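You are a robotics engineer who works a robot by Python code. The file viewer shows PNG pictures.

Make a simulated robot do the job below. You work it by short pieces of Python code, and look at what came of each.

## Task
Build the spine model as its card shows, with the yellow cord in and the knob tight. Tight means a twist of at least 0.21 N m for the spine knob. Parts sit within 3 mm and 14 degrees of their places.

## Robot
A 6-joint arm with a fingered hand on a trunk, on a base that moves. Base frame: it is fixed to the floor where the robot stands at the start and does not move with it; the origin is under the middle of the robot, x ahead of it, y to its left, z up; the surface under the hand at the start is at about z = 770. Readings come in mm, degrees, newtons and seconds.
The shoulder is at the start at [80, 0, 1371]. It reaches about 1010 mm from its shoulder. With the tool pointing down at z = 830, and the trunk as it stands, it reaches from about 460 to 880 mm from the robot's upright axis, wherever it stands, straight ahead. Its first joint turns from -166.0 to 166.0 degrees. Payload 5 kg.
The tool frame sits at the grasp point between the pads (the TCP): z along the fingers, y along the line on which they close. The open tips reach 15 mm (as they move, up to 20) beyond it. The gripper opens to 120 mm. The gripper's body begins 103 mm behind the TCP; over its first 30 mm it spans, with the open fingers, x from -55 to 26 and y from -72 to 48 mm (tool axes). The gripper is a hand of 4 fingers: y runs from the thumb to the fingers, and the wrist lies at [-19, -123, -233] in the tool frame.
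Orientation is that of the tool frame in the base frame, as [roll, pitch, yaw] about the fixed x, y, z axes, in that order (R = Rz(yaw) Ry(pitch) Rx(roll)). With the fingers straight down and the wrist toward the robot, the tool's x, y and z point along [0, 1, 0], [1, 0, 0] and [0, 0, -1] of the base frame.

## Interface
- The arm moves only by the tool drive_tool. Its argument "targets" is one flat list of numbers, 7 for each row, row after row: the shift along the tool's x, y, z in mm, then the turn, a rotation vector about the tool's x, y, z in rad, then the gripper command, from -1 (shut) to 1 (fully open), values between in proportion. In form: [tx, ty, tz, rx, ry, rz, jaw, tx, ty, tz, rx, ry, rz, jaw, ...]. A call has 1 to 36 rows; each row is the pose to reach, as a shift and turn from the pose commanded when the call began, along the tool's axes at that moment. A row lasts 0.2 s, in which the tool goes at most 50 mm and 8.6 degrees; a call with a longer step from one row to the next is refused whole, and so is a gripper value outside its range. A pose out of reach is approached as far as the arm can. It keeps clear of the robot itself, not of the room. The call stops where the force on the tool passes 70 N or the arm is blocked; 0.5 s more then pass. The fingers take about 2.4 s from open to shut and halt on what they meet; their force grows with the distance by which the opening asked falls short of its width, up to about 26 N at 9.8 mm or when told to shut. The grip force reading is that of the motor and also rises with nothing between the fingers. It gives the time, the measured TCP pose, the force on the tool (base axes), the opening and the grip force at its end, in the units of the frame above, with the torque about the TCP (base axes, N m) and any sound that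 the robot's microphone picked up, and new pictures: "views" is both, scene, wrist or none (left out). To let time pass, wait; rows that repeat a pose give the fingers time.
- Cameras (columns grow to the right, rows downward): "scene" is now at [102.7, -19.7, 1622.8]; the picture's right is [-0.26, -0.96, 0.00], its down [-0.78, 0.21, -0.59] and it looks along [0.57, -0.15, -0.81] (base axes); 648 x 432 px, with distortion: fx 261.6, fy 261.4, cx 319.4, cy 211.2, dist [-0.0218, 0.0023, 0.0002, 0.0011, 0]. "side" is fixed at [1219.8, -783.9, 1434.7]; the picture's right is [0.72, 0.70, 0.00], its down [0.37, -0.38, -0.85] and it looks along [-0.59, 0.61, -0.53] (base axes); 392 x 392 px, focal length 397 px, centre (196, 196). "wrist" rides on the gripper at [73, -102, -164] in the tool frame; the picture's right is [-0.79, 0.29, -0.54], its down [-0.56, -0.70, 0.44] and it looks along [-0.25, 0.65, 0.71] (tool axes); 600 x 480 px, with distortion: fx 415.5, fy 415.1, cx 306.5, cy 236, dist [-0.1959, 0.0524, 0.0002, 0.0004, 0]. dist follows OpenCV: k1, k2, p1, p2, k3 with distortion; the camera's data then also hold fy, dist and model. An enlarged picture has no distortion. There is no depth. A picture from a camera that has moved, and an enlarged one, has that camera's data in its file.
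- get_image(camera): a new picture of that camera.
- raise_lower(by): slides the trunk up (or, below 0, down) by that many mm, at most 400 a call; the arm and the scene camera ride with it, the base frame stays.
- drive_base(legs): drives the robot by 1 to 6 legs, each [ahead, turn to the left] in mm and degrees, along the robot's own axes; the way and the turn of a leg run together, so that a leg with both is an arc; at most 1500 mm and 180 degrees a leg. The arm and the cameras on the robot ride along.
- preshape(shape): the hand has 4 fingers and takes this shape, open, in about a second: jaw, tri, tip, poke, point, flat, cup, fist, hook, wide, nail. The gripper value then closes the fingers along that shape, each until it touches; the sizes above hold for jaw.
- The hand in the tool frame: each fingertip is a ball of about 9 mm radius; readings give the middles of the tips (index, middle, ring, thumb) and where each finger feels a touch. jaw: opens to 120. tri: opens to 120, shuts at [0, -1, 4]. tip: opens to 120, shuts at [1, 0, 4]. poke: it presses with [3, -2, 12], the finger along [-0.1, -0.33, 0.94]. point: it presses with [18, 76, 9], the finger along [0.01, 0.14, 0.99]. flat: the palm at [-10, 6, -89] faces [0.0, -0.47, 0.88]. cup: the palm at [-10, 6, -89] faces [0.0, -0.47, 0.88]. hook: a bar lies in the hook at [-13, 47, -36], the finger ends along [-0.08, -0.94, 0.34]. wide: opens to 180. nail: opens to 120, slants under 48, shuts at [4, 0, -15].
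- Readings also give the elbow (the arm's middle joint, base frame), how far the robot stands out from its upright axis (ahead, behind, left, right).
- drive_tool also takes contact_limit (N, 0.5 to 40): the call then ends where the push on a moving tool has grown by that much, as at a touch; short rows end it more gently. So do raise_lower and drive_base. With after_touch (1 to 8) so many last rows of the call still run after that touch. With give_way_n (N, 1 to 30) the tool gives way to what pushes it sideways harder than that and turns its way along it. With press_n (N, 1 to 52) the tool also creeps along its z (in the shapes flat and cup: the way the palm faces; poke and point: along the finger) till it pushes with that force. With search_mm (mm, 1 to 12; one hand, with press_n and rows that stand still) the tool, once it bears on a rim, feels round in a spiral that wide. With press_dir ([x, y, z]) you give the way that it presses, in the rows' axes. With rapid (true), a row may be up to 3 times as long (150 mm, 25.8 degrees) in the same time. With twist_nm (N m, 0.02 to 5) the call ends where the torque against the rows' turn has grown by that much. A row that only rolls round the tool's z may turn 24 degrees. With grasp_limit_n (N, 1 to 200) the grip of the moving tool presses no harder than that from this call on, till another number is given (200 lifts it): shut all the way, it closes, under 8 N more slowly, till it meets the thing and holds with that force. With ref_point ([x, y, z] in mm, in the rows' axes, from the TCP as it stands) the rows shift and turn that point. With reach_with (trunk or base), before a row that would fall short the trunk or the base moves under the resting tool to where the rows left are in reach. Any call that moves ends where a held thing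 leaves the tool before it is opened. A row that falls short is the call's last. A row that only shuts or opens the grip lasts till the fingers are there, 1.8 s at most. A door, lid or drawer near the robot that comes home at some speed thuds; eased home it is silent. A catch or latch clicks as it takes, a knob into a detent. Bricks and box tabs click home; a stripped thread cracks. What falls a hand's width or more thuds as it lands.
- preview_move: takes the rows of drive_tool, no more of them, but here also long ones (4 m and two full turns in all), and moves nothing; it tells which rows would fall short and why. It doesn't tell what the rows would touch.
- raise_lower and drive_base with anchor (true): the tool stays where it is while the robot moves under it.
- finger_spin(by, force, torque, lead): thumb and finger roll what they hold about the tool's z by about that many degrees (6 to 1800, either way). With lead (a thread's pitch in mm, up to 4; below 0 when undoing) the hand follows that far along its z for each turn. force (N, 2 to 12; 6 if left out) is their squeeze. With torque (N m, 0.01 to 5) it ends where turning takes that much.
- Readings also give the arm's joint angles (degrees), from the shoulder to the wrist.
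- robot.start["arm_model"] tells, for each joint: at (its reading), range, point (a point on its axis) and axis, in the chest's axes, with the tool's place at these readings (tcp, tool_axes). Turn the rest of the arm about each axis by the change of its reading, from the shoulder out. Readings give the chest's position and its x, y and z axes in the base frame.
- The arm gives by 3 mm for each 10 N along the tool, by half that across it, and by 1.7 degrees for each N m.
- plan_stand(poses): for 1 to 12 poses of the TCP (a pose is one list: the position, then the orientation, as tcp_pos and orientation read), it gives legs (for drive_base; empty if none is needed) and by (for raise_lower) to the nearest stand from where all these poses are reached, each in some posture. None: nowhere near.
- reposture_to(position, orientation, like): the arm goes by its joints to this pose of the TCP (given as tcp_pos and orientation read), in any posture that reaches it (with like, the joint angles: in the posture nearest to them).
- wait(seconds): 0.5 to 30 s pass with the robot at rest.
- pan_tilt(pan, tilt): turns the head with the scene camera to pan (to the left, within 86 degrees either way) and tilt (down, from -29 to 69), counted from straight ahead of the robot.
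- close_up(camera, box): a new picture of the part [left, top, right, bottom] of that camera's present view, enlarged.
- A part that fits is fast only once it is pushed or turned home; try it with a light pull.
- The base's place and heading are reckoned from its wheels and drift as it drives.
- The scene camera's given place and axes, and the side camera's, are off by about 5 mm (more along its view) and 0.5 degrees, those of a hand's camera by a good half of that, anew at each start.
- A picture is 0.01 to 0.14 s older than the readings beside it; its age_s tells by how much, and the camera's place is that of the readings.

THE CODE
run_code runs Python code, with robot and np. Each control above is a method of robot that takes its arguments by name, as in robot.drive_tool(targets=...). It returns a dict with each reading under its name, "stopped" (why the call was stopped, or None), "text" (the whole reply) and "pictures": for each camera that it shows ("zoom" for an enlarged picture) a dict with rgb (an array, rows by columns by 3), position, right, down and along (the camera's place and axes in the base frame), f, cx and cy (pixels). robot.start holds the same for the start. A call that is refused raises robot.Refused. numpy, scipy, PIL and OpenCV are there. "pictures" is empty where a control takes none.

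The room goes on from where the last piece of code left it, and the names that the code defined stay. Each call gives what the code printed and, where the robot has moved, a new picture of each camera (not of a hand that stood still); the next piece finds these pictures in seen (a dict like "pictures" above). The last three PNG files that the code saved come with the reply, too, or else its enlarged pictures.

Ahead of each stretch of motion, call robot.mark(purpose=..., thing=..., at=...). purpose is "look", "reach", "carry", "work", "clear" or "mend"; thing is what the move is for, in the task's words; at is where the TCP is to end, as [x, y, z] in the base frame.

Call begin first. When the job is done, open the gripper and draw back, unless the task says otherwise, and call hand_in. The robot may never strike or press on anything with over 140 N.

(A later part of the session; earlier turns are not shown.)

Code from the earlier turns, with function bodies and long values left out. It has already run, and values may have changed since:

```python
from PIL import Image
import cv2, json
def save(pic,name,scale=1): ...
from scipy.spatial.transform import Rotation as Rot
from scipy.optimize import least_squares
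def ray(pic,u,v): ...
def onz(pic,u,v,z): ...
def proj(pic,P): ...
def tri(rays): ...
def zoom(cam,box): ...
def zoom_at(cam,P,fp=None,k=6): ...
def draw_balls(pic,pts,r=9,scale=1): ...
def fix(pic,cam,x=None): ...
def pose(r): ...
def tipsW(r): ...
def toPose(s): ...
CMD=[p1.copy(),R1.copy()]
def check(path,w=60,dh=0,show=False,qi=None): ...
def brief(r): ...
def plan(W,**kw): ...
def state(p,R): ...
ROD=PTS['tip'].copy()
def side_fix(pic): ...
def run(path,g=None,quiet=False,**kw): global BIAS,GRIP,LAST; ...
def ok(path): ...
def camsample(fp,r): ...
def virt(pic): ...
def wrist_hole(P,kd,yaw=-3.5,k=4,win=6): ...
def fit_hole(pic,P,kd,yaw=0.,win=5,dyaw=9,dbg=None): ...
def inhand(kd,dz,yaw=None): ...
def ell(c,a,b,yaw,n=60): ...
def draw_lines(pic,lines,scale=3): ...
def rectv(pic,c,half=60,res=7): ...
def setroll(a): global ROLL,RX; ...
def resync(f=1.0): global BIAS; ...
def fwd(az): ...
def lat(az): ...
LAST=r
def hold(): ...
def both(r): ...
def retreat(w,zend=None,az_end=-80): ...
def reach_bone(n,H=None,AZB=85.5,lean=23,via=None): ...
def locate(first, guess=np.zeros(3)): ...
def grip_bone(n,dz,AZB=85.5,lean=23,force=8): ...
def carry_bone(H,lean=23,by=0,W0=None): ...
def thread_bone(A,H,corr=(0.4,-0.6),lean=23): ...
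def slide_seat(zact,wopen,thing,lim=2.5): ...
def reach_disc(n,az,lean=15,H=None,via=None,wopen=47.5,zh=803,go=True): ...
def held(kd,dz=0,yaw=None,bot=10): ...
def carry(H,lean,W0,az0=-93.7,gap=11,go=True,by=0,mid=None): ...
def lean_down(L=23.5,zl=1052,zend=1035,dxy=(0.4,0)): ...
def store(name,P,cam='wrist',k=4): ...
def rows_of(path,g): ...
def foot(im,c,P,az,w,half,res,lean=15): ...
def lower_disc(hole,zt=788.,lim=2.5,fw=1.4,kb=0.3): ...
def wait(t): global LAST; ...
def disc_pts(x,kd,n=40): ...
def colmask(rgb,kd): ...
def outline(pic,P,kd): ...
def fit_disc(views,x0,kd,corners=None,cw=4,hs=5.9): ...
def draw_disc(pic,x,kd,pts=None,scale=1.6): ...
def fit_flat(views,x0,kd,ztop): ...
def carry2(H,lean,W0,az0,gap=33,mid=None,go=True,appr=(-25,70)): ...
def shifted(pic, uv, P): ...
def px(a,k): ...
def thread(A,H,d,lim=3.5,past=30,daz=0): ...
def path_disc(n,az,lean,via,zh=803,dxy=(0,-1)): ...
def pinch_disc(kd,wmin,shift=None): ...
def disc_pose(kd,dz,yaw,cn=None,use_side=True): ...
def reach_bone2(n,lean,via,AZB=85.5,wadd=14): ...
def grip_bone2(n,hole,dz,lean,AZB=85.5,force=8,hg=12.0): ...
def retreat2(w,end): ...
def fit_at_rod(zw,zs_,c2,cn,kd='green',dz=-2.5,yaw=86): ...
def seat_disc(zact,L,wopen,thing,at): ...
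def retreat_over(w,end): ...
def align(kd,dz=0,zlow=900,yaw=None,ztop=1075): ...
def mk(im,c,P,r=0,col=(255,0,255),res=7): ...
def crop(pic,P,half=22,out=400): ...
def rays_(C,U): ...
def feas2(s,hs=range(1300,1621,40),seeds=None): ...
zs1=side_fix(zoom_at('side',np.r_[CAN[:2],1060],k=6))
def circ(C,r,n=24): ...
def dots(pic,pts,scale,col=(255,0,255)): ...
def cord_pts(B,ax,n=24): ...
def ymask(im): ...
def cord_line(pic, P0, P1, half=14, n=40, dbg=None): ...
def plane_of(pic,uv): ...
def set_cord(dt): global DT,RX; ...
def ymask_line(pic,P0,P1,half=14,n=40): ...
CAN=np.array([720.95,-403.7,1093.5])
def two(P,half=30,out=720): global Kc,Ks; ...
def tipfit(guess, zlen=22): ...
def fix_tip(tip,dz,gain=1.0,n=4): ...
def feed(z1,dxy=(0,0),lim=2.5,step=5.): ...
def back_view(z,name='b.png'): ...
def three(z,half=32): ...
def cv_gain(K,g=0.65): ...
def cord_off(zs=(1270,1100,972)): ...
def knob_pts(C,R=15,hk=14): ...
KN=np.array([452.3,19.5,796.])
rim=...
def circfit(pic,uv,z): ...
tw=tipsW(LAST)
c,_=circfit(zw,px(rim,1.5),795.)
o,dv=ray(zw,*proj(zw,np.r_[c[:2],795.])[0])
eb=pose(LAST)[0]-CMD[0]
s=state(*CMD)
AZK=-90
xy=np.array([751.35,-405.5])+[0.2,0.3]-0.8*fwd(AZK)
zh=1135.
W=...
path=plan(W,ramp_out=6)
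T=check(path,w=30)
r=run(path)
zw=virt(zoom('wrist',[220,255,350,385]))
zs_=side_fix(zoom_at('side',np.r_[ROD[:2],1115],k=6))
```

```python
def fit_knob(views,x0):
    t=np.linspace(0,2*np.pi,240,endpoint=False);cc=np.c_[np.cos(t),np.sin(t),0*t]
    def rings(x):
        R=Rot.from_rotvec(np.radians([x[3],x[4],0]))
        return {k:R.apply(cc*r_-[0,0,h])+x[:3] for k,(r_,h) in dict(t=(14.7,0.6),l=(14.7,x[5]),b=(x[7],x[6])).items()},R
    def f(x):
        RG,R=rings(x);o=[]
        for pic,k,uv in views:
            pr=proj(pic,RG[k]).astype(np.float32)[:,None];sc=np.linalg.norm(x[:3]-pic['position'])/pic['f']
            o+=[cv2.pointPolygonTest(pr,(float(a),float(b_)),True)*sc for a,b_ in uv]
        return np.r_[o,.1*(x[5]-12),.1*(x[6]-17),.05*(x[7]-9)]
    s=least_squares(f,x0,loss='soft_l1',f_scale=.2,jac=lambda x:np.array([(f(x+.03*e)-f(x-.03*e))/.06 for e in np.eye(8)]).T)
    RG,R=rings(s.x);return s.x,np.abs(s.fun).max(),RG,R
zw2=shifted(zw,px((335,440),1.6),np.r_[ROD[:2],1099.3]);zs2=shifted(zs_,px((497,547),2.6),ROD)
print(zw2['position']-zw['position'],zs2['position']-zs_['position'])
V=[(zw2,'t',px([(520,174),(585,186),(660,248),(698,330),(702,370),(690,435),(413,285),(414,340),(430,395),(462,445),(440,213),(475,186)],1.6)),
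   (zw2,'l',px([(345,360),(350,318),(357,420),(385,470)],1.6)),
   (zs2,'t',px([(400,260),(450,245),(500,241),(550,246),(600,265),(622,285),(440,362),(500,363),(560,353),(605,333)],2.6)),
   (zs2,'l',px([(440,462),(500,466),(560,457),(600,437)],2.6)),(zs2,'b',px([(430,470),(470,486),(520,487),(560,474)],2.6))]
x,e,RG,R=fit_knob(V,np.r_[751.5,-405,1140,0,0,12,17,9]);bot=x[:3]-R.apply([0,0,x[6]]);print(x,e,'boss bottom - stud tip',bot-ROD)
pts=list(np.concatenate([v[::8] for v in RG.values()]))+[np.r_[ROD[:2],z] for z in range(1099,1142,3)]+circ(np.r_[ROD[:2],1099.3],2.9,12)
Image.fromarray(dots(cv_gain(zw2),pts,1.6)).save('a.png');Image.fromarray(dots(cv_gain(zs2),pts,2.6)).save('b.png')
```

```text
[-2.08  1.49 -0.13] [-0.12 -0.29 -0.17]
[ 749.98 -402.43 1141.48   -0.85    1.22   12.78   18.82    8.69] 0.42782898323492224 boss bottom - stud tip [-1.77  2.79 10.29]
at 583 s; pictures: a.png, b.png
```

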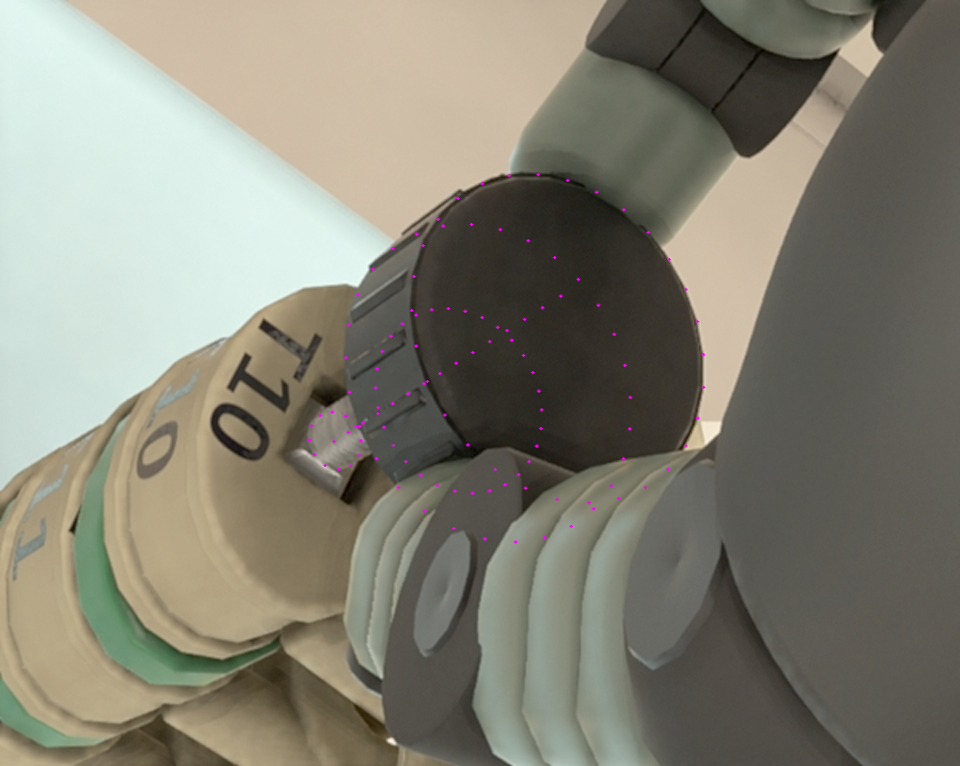

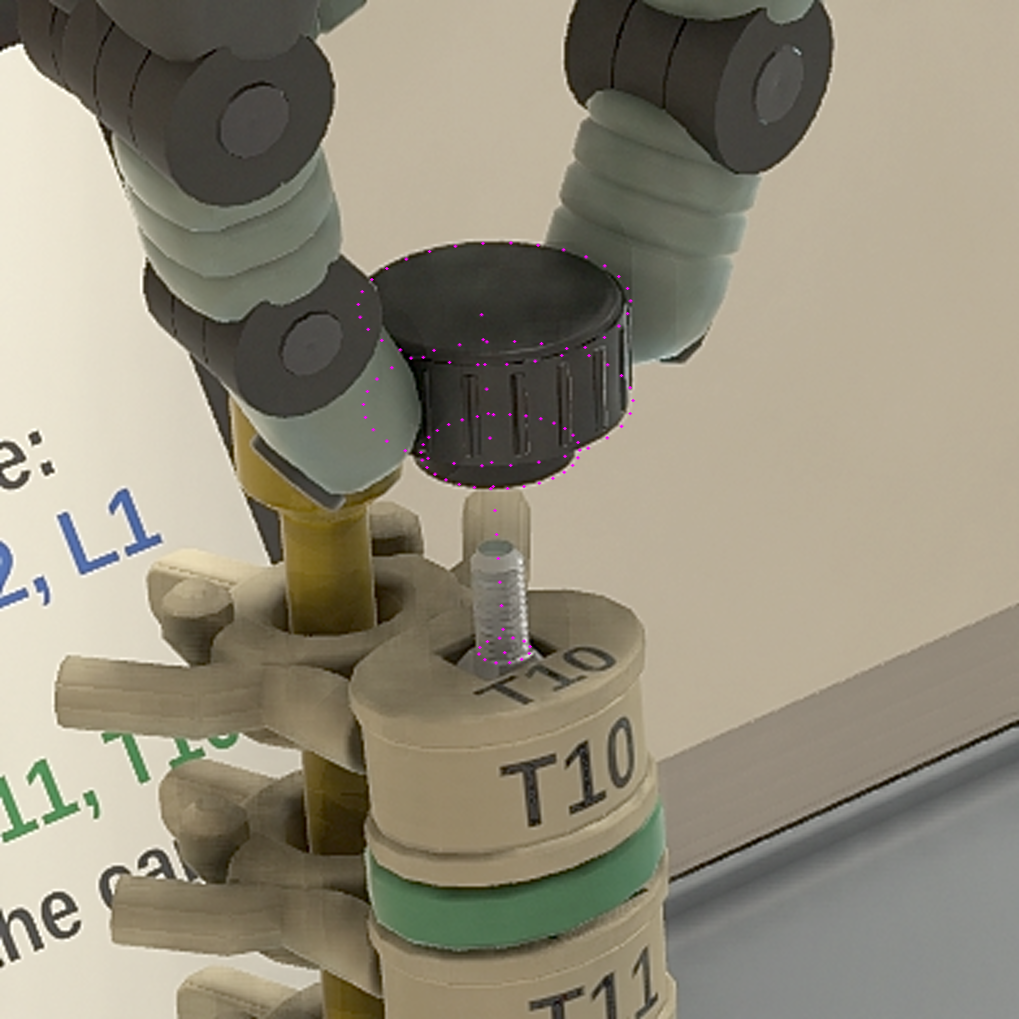

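```python
s=state(*CMD);xy=s[:2]+[1.8,-2.8];ZW0,ZS0,X0=zw2,zs2,x.copy()
r=run([toPose(np.r_[xy,s[2]-dz,AZK,0]) for dz in (1.5,4,6,7)])
zw=virt(zoom('wrist',[220,255,350,385]));zs_=side_fix(zoom_at('side',np.r_[ROD[:2],1115],k=6))
save(cv_gain(zw),'a.png',1.6);save(cv_gain(zs_),'b.png',2.6)
```

```text
t 584.5 stopped None | pinch [ 752.89 -407.61 1127.18  -90.     -0.1 ] | err [ 0.35  0.37 -0.82] [ 0.2  0.1 -0. ] | F [0.4, -0.2, 0.4] T [0.03, 0.03, -0.02] | w 24.6 7.1 | tips [1.5, 19.1, 4.3] [-0.2, -22.7, 4.1] | h 1531.2 q [ 27.  40.   0.  77. -34. -96.  53.]
at 585 s; pictures: scene, wrist, side, a.png, b.png
```

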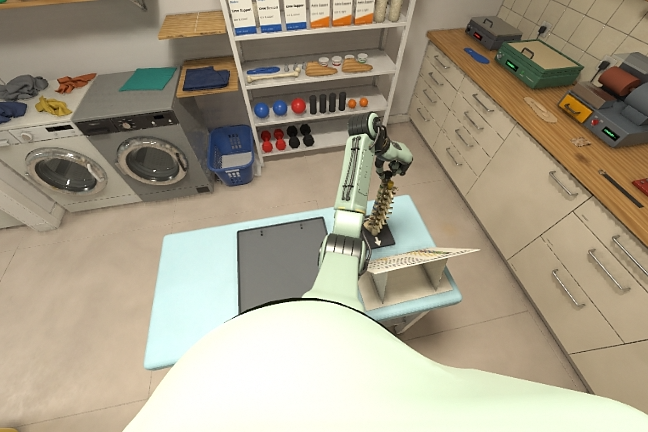

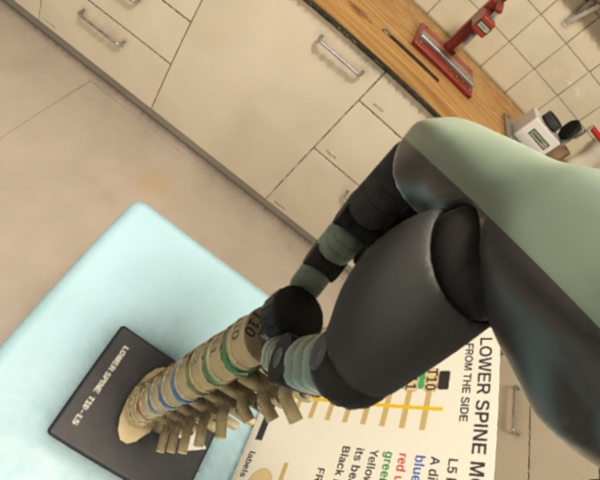

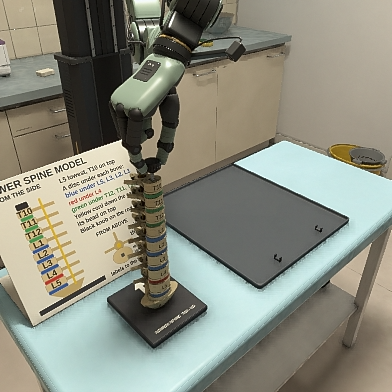

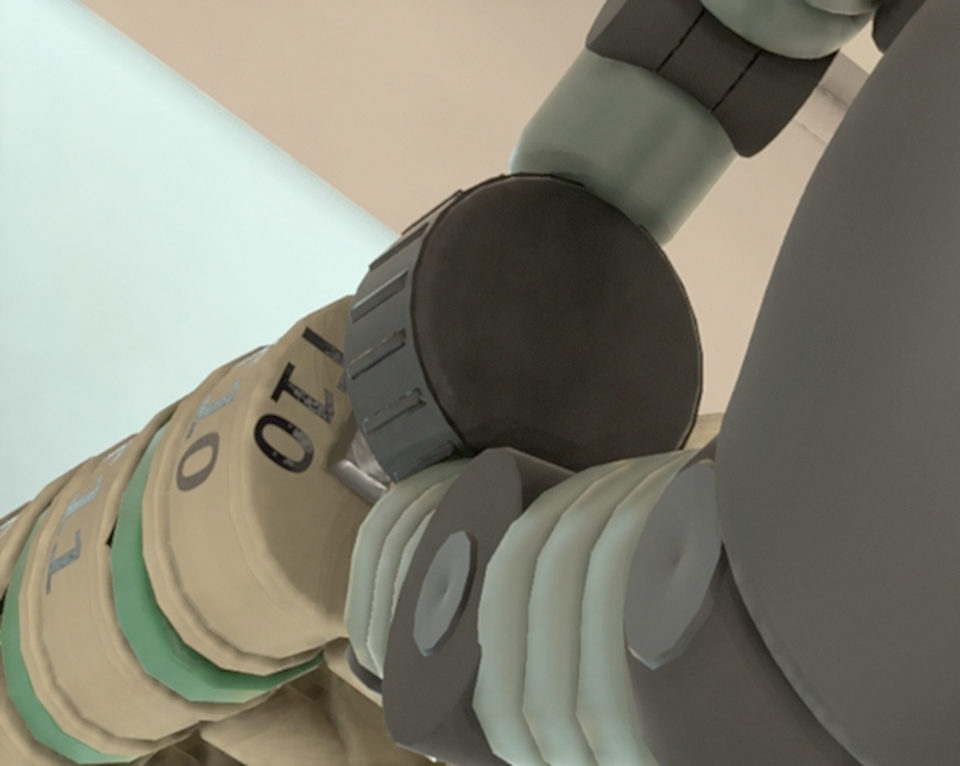

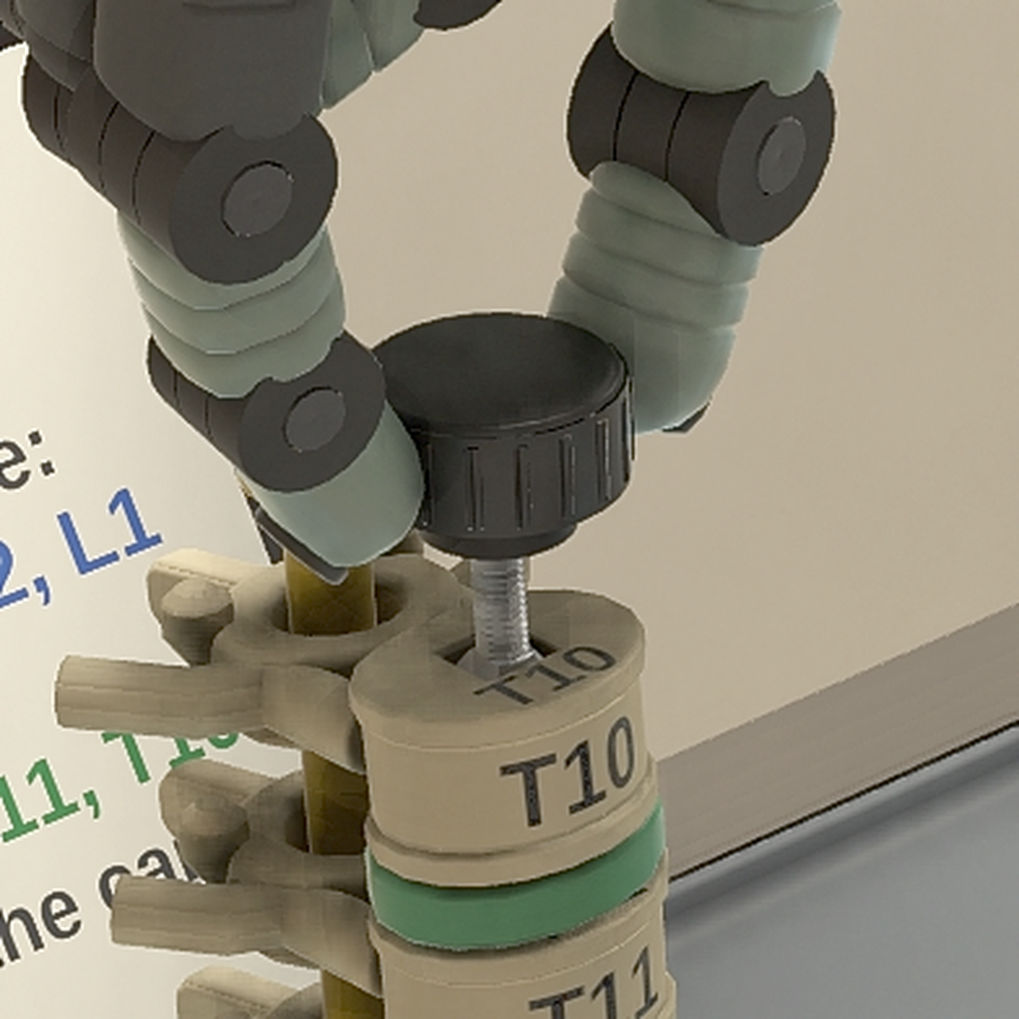

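```python
Cn=onz(ZW0,*px((283,457),1.6),1099.0)
zw2=shifted(zw,px((330,467),1.6),Cn);zs2=dict(zs_);zs2['position']=ZS0['position']
V2=[(zw2,k,uv) for p,k,uv in V[:2]]+[(zs2,k,uv+np.array([3,70.5])/2.6) for p,k,uv in V[2:]]
x,e,RG,R=fit_knob(V2,X0-[0,0,7,0,0,0,0,0]);bot=x[:3]-R.apply([0,0,x[6]]);print(x,e,'boss bottom - stud tip',bot-ROD)
off=(bot-ROD)[:2];assert np.linalg.norm(off)<1.3
s=state(*CMD);xy=s[:2]-0.8*off
r=run([toPose(np.r_[xy,s[2]-dz,AZK,0]) for dz in (1,2,3,4,5,6,7,8,9,10,11,12,13,14)],contact_limit=2.5);print(r.get('touch'))
zw=virt(zoom('wrist',[220,255,350,385]));zs_=side_fix(zoom_at('side',np.r_[ROD[:2],1115],k=6))
save(cv_gain(zw),'a.png',1.6);save(cv_gain(zs_),'b.png',2.6)
```

```text
[ 752.45 -404.43 1134.48   -1.24    0.91   12.74   18.64    8.96] 0.495282037602085 boss bottom - stud tip [0.8  0.67 3.47]
t 587.6 stopped stopped in row 13: the force on the tool changed by as much as was asked; the commanded pose now lies on the row's line, as far along as the tool got | pinch [ 751.49 -407.5  1115.48  -90.     -0.1 ] | err [-0.41  1.01 -0.49] [ 0.3  0.1 -0. ] | F [0.0, 0.7, -1.2] T [-0.03, 0.04, -0.05] | w 24.2 7.0 | tips [0.8, 19.8, 5.5] [-0.2, -22.7, 4.1] | h 1531.1 q [ 27.  39.   0.  76. -34. -94.  54.]
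[[2.1, 12.5, 4.9], None, None, [-1.1, -16.2, 2.9]]
at 588 s; pictures: scene, wrist, side, a.png, b.png
```

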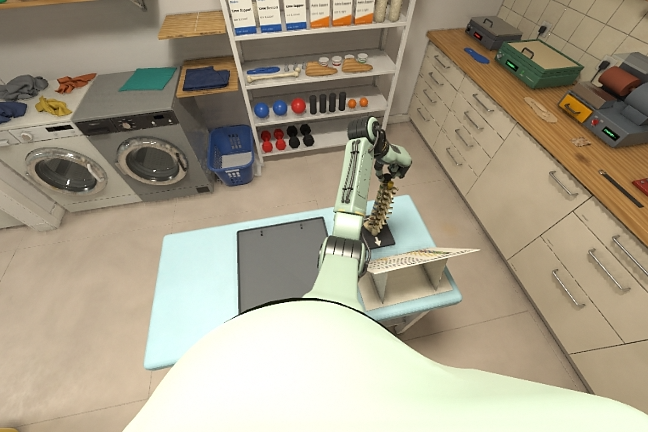

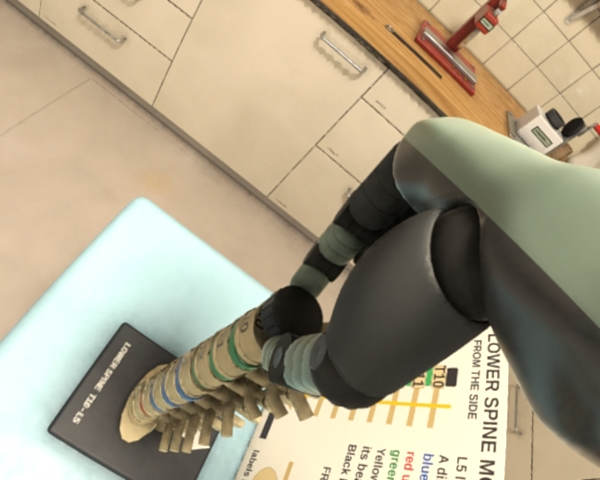

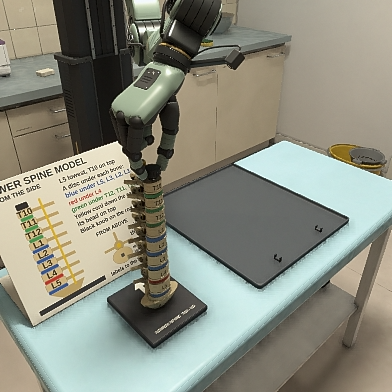

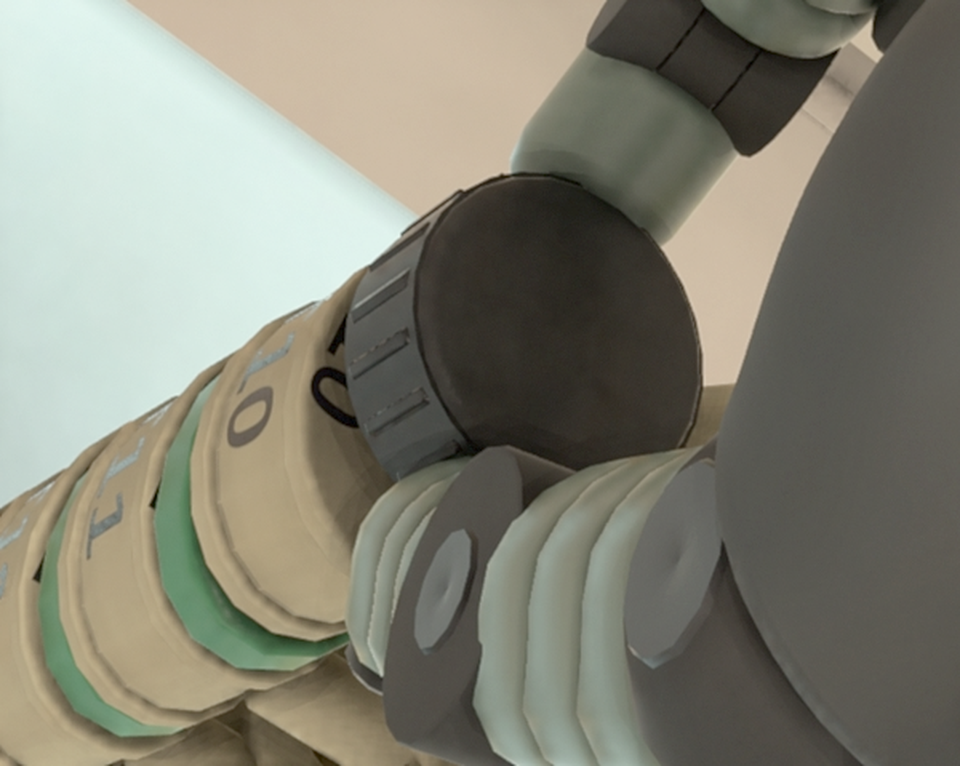

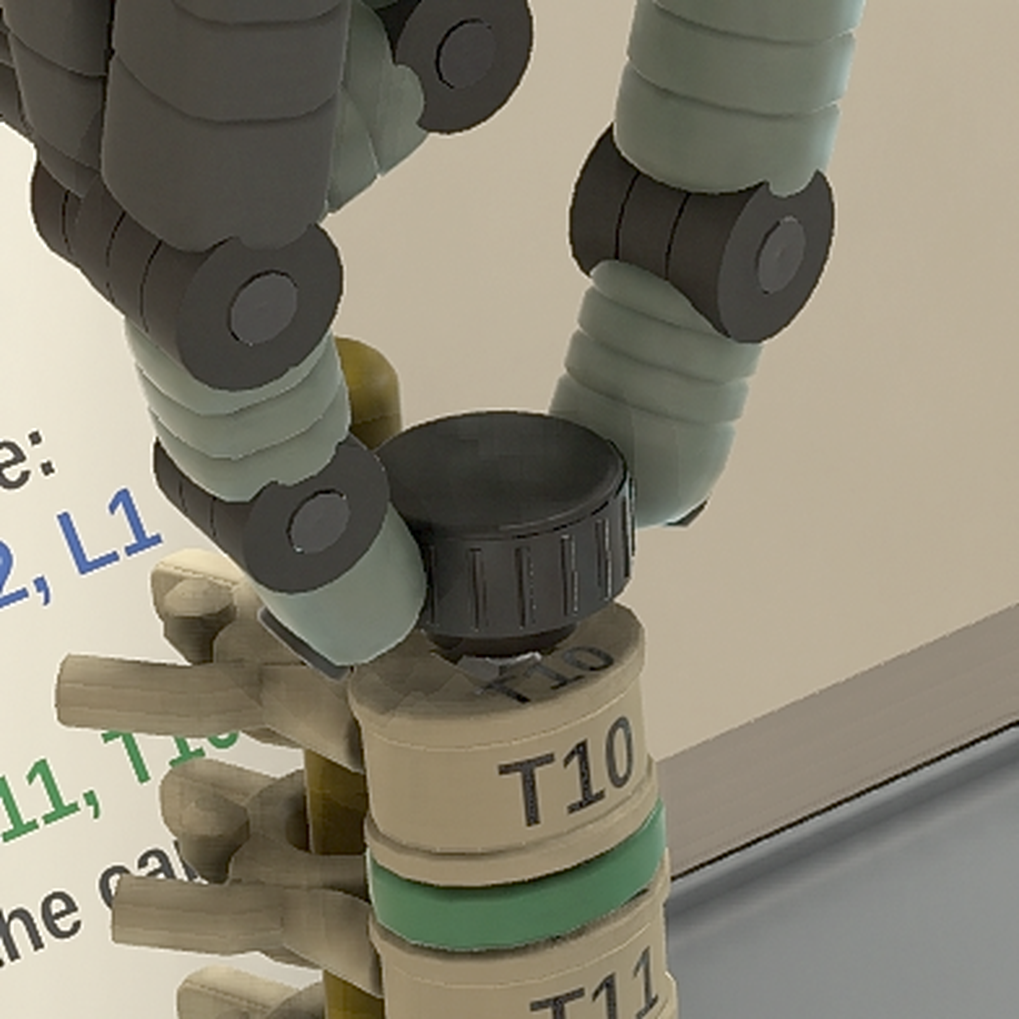

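```python
robot.mark(purpose='work',thing='spine knob',at=[float(ROD[0]),float(ROD[1]),1115.])
SZ0=zs_;WZ0=zw
r=robot.finger_spin(by=360,force=6,torque=0.12,lead=1.0);LAST=r;print(r['text'][:1500]);brief(r)
zw=virt(zoom('wrist',[220,255,350,385]));zs_=side_fix(zoom_at('side',np.r_[ROD[:2],1115],k=6))
save(cv_gain(zw),'a.png',1.6);save(cv_gain(zs_),'b.png',2.6)
```

```text
time_s: 610.1
tcp_pos: [751.8, -408.5, 1120.0]
orientation: [178.4, 0.1, 0.0]
contact_force: [0.0, -0.7, -0.2]
ft_torque: [0.02, -0.02, 0.0]
width: 26.6
gripper_force: 0.0
shape: tip
fingertips: [[9.8, 22.3, 5.4], [-11.7, -2.9, -60.8], [-33.1, -7.4, -69.8], [-9.4, -25.6, 2.8]]
joint angles: [26.9, 39.3, 0.0, 75.9, -34.0, -94.3, 53.9]
elbow: [444.1, -130.9, 1240.3]
trunk travel left (down, up): [-810.0, 30.0]
robot x, y, heading: [108.5, 0.9, -0.1]
stands out: [736.0, 296.0, 338.0, 461.0]
chest position: [108.2, -0.7, 1531.2]
chest axes: [[1.0, -0.0017, -0.0001], [0.0017, 1.0, 0.0002], [0.0001, -0.0002, 1.0]]
head pan, tilt: [-15.3, 54.0]
fingers rolled: 364.0
strokes: 11
t 610.1 stopped None | pinch [ 752.09 -407.81 1115.98  -90.     -0.1 ] | err [0.19 0.71 0.01] [ 0.2  0.1 -0. ] | F [0.0, -0.7, -0.2] T [0.02, -0.02, 0.0] | w 26.6 0.0 | tips [9.8, 22.3, 5.4] [-9.4, -25.6, 2.8] | h 1531.2 q [ 27.  39.   0.  76. -34. -94.  54.]
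at 610 s; pictures: scene, wrist, side, a.png, b.png
```

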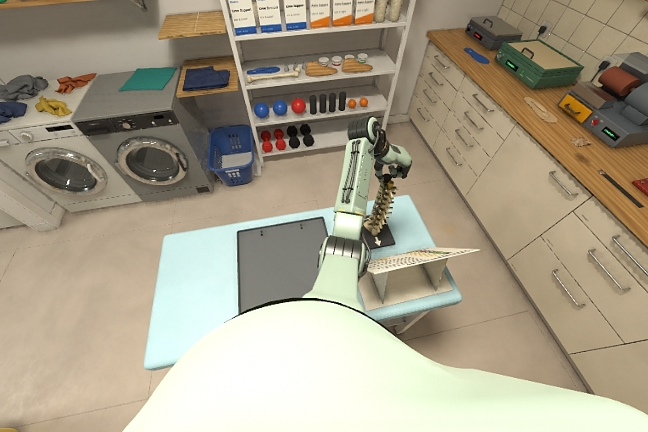

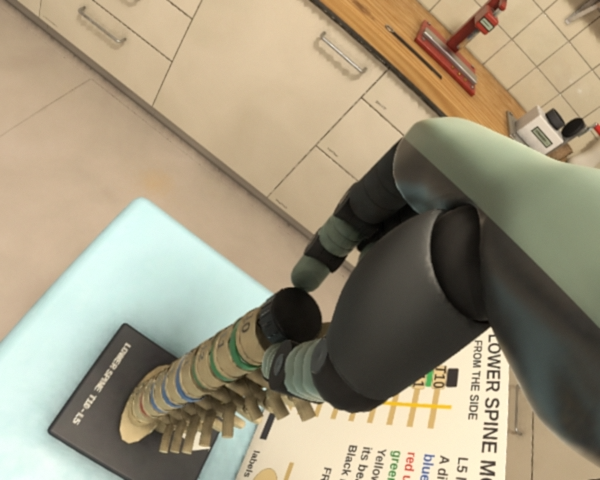

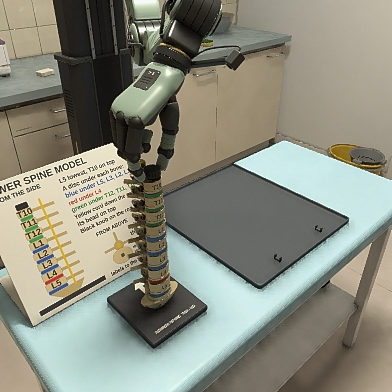

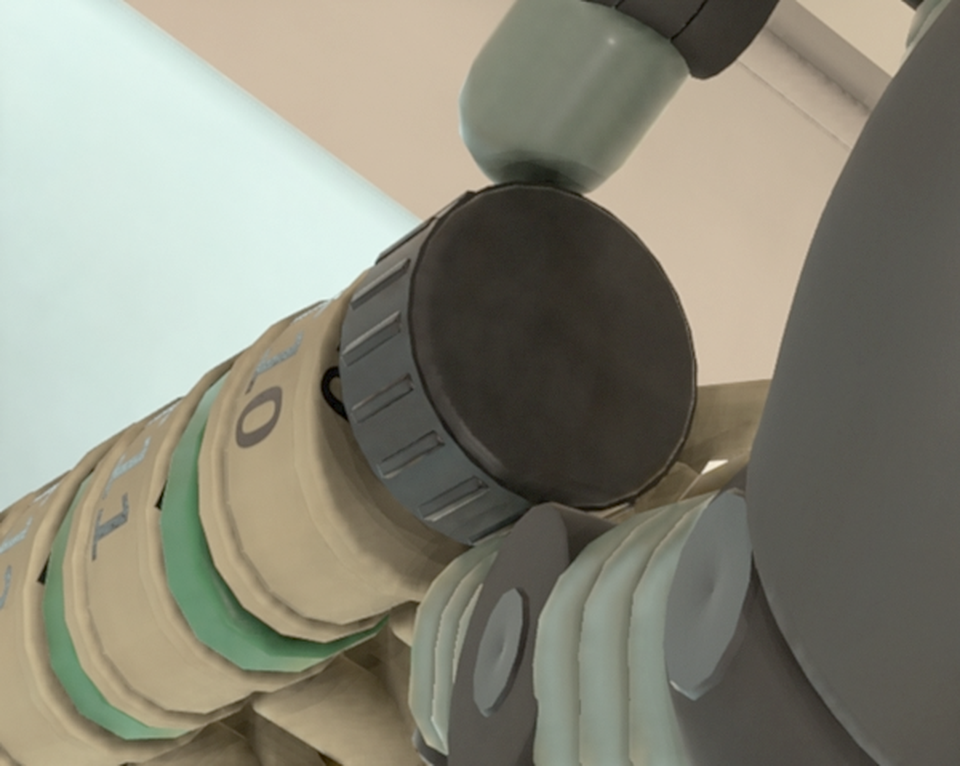

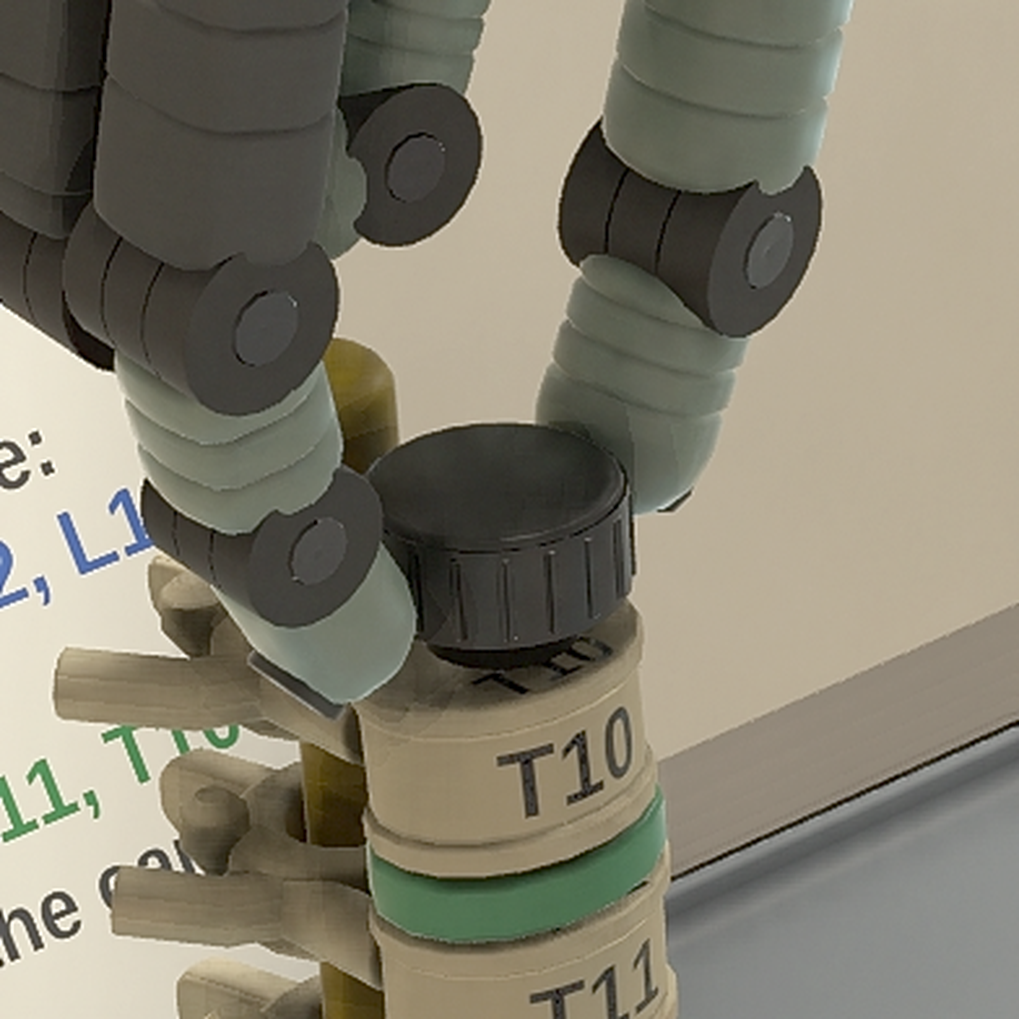

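```python
def shift_of(a,b_,box):
    l,t,r_,bt=box;A_=cv2.cvtColor(a['rgb'],cv2.COLOR_RGB2GRAY).astype(np.float32);B_=cv2.cvtColor(b_['rgb'],cv2.COLOR_RGB2GRAY).astype(np.float32)
    A_=cv2.resize(A_,None,fx=4,fy=4,interpolation=cv2.INTER_CUBIC);B_=cv2.resize(B_,None,fx=4,fy=4,interpolation=cv2.INTER_CUBIC)
    l,t,r_,bt=[int(v*4) for v in box];m=40;l0,t0=max(l-m,0),max(t-m,0)
    R_=cv2.matchTemplate(B_[t0:bt+m,l0:r_+m],A_[t:bt,l:r_],cv2.TM_CCOEFF_NORMED);_,mx,_,loc=cv2.minMaxLoc(R_);return (np.array(loc)+[l0-l,t0-t])/4,round(mx,2)
for n,box in (('card',(0,325,40,365)),('T10 label',(188,280,250,322)),('T11',(200,365,255,385)),('tp10',(18,248,70,282)),('tp11',(40,333,90,362)),('knob top',(165,152,215,170))):
    print(n,shift_of(SZ0,zs_,box))
zl=side_fix(zoom_at('side',np.r_[CAN[:2],890],k=4));save(zl,'a.png',2.4)
zc=fix(zoom_at('scene',np.r_[CAN[:2],960],k=6),'scene');save(zc,'b.png',1.7)
```

```text
card (array([0., 0.]), 1.0)
T10 label (array([-0.25, -3.5 ]), 0.97)
T11 (array([ 0., -3.]), 0.99)
tp10 (array([-1.  , -2.75]), 0.98)
tp11 (array([ 0. , -0.5]), 0.68)
knob top (array([-2.5 ,  4.75]), 0.95)
at 610 s; pictures: a.png, b.png
```

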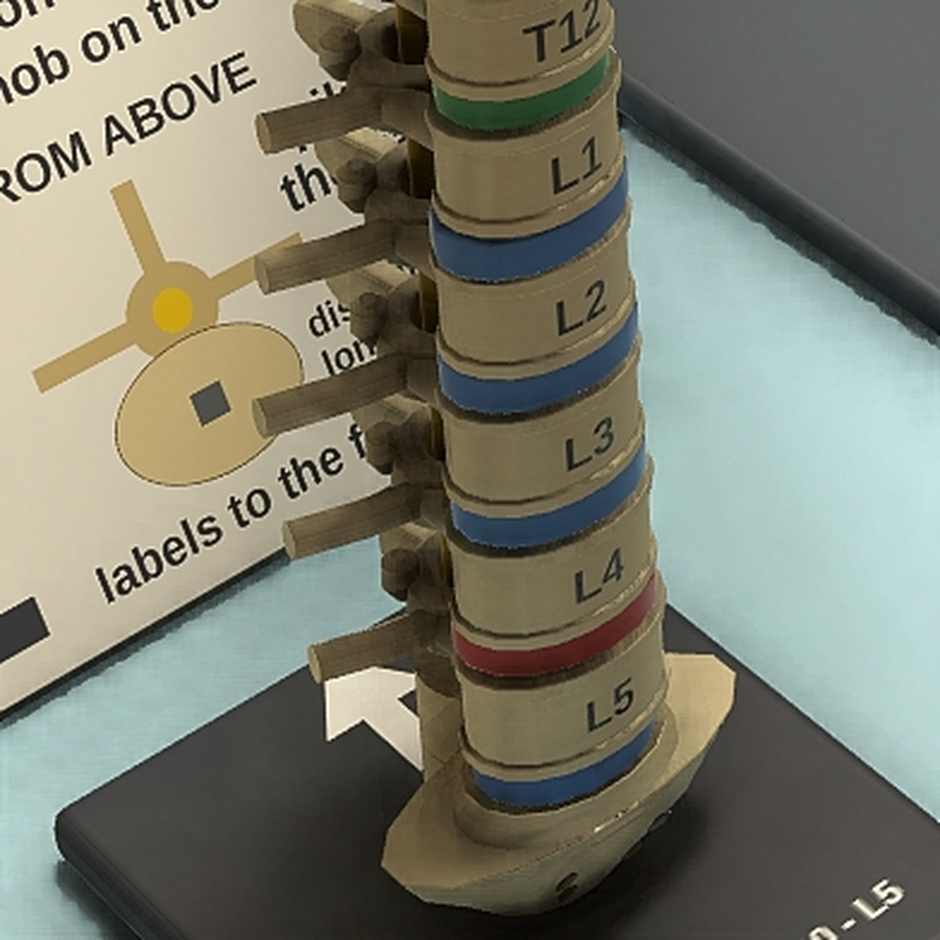

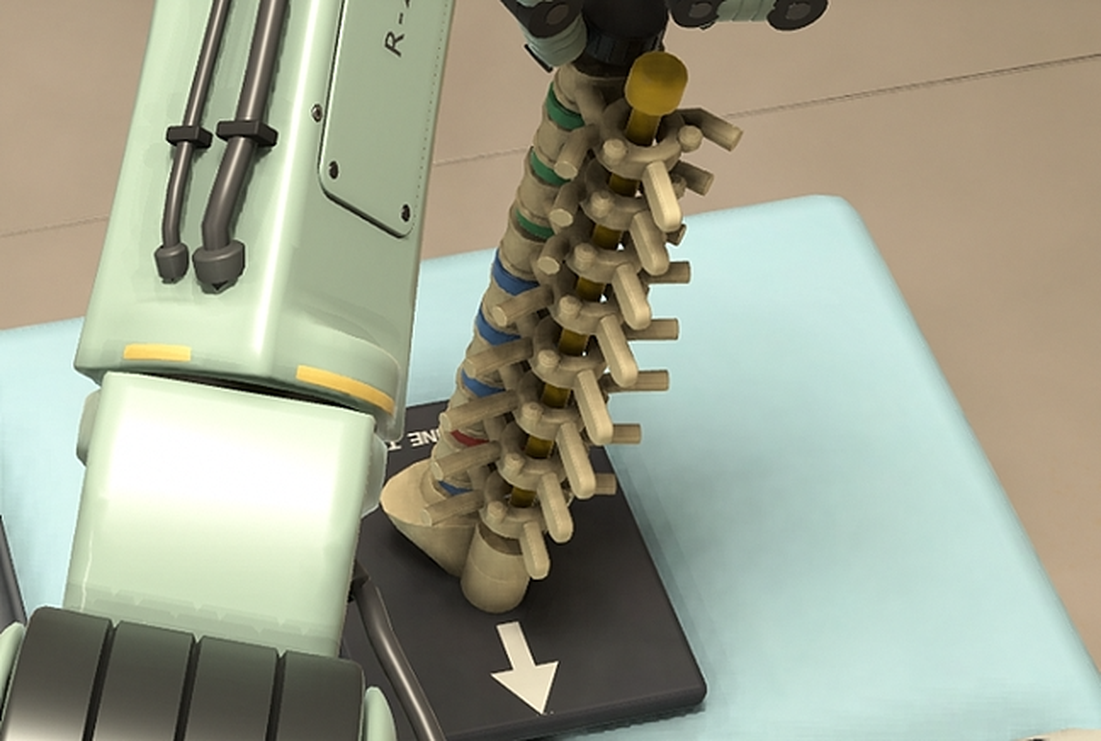

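```python
SZ1=zs_
r=robot.finger_spin(by=900,force=8,torque=0.28,lead=1.5);LAST=r;print(r['text'][:1800]);brief(r);print({k:v for k,v in r.items() if k not in ('text','pictures')}.keys())
zw=virt(zoom('wrist',[220,255,350,385]));zs_=side_fix(zoom_at('side',np.r_[ROD[:2],1115],k=6))
save(cv_gain(zw),'a.png',1.6);save(cv_gain(zs_),'b.png',2.6)
```

```text
Traceback (most recent call last):
  File "code235", line 2, in <module>
    r=robot.finger_spin(by=900,force=8,torque=0.28,lead=1.5);LAST=r;print(r['text'][:1800]);brief(r);print({k:v for k,v in r.items() if k not in ('text','pictures')}.keys())
Refused: the controller broke the call off; the robot may have moved
at 660 s; pictures: scene, wrist, side
```

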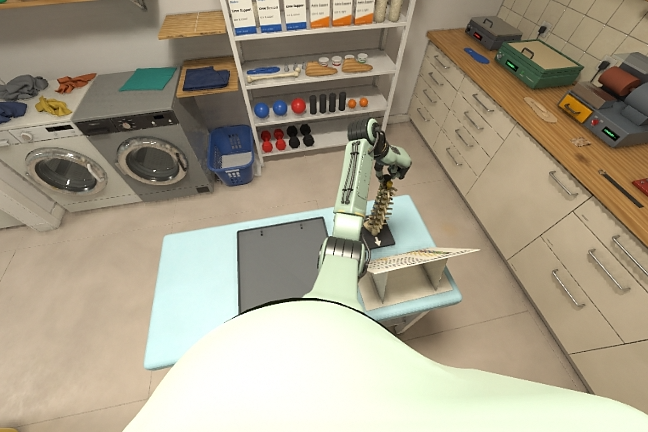

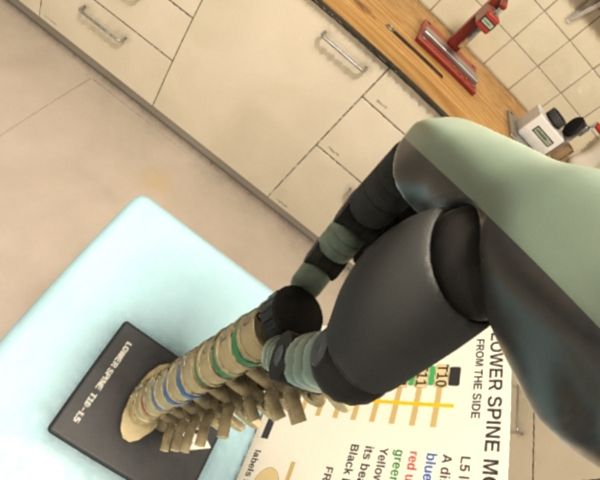

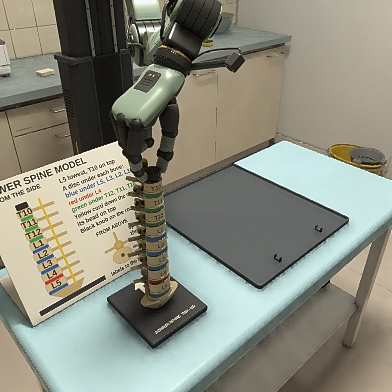

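```python
r=robot.wait(seconds=0.5);LAST=r;print(r['text'][:1800]);brief(r)
zw=virt(zoom('wrist',[220,255,350,385]));zs_=side_fix(zoom_at('side',np.r_[ROD[:2],1115],k=6))
save(cv_gain(zw),'a.png',1.6);save(cv_gain(zs_),'b.png',2.6)
for n,box in (('card',(0,325,40,365)),('T10 label',(188,275,250,320)),('T11',(200,362,255,382)),('tp10',(18,246,70,280)),('knob top',(165,156,215,176))):
    print(n,shift_of(SZ1,zs_,box))
```

```text
time_s: 660.6
tcp_pos: [750.5, -408.1, 1116.0]
orientation: [178.4, 0.1, 0.1]
contact_force: [0.3, 1.2, 0.3]
mean force: [-0.44, 0.95, 0.05]
ft_torque: [0.0, 0.03, 0.02]
width: 23.4
gripper_force: 7.3
shape: tip
fingertips: [[0.7, 21.3, 5.3], [-11.1, -1.9, -68.7], [-32.9, -5.0, -77.1], [-0.1, -23.1, 3.6]]
touch: [[1.0, 16.0, 5.6], -, -, [1.2, -15.1, 3.7]]
joint angles: [26.9, 39.0, 0.0, 75.7, -33.9, -94.0, 54.1]
elbow: [444.0, -130.1, 1240.9]
trunk travel left (down, up): [-810.0, 30.0]
robot x, y, heading: [108.5, 0.9, -0.1]
stands out: [735.0, 296.0, 338.0, 458.0]
chest position: [108.2, -0.3, 1531.2]
chest axes: [[1.0, -0.0017, 0.0], [0.0017, 1.0, -0.0001], [0.0, 0.0001, 1.0]]
head pan, tilt: [-15.3, 54.0]
t 660.6 stopped None | pinch [ 750.79 -407.41 1111.98  -89.9    -0.1 ] | err [-1.11  1.11 -3.99] [0.2 0.1 0.1] | F [0.3, 1.2, 0.3] T [0.0, 0.03, 0.02] | w 23.4 7.3 | tips [0.7, 21.3, 5.3] [-0.1, -23.1, 3.6] | h 1531.2 q [ 27.  39.   0.  76. -34. -94.  54.]
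card (array([0., 0.]), 1.0)
T10 label (array([-5.75,  8.  ]), 0.49)
T11 (array([-3.25,  1.75]), 0.7)
tp10 (array([ 10., -10.]), 0.35)
knob top (array([3., 9.]), 0.96)
at 661 s; pictures: scene, wrist, side, a.png, b.png
```

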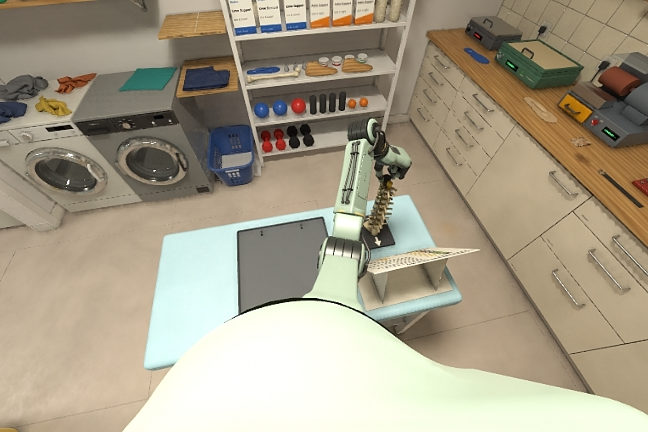

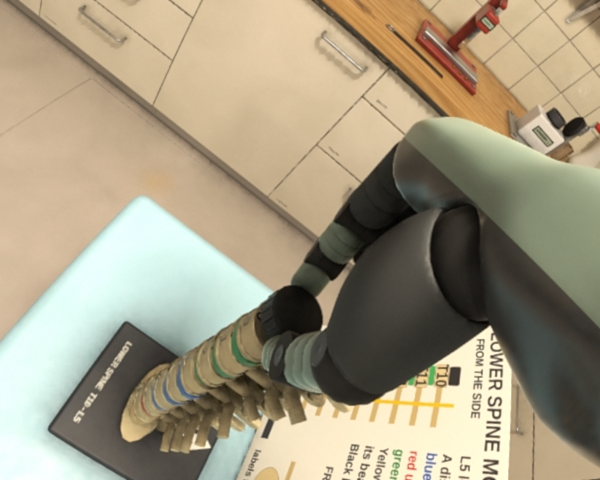

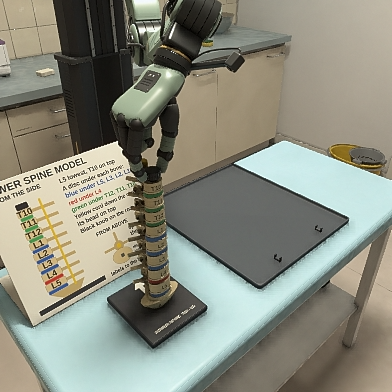

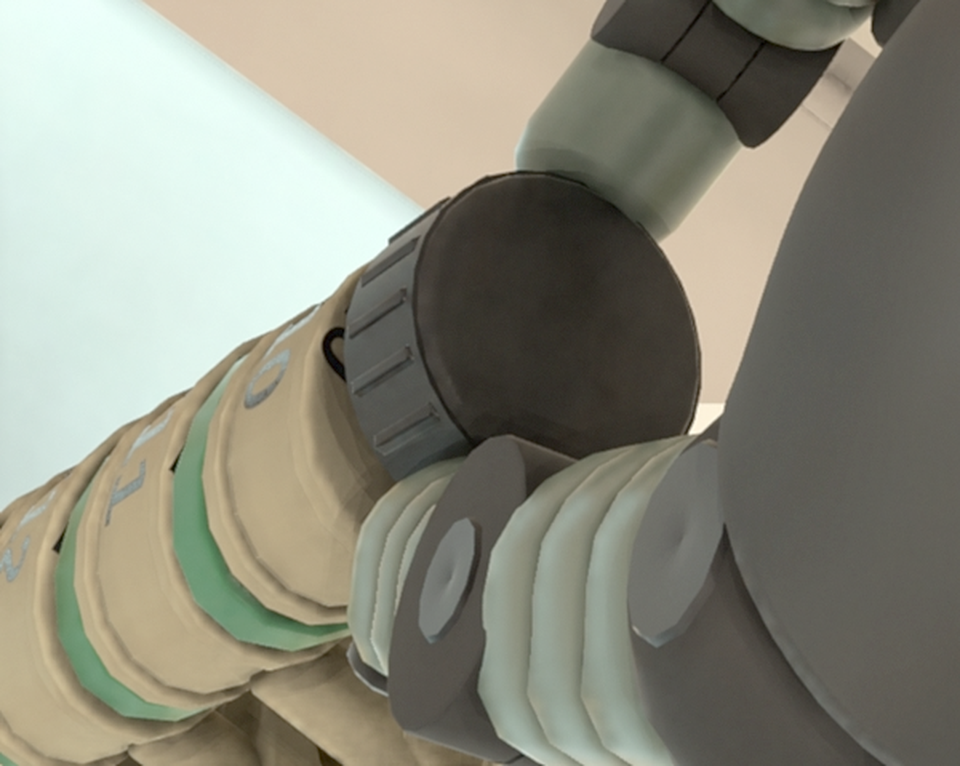

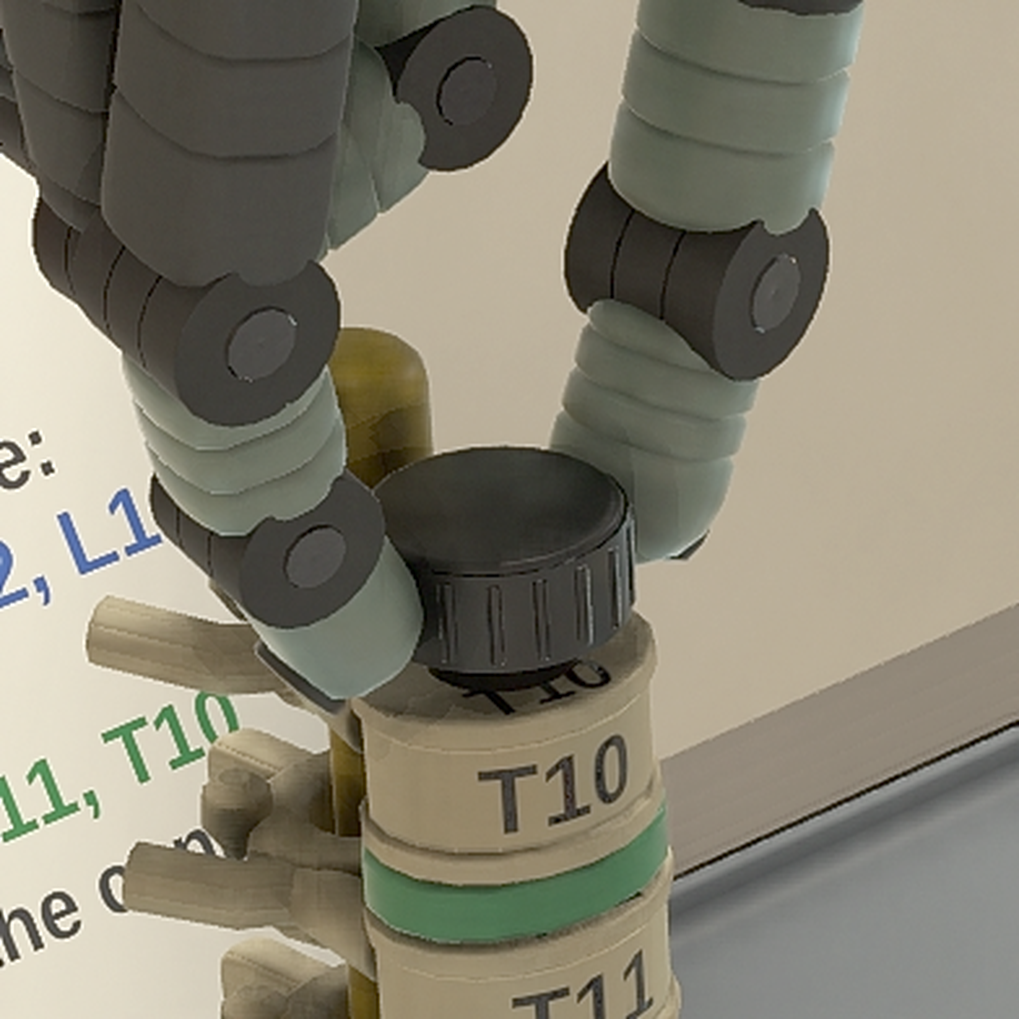

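```python
def yaw_from(pic,uv,z): 
    P=onz(pic,*uv,z);d=P[:2]-ROD[:2];return np.degrees(np.arctan2(d[1],d[0])).round(1),np.linalg.norm(d).round(1)
print('T10 tp: seated',yaw_from(zs1,px((178,340),2.4),1088),'before spin',yaw_from(SZ0,px((62,690),2.6),1088),'now',yaw_from(zs_,px((95,628),2.6),1088))
print('T11 tp: seated',yaw_from(zs1,px((228,548),2.4),1060),'before spin',yaw_from(SZ0,px((117,910),2.6),1060),'now',yaw_from(zs_,px((130,874),2.6),1060))
zc=fix(zoom_at('scene',np.r_[CAN[:2],990],k=6),'scene');Image.fromarray(dots(cv_gain(zc,.8),[np.r_[CAN[:2],z] for z in range(817,1125,10)],2.5)[:,520:1200]).save('a.png')
zl=side_fix(zoom_at('side',np.r_[CAN[:2],1000],k=3.3));Image.fromarray(dots(cv_gain(zl,.8),[np.r_[CAN[:2],z] for z in range(817,1125,10)],2.7)).save('b.png')
```

```text
T10 tp: seated (np.float64(-149.4), np.float64(52.9)) before spin (np.float64(-148.5), np.float64(53.1)) now (np.float64(-163.3), np.float64(56.4))
T11 tp: seated (np.float64(-146.8), np.float64(48.4)) before spin (np.float64(-146.5), np.float64(48.6)) now (np.float64(-155.5), np.float64(50.3))
at 661 s; pictures: a.png, b.png
```

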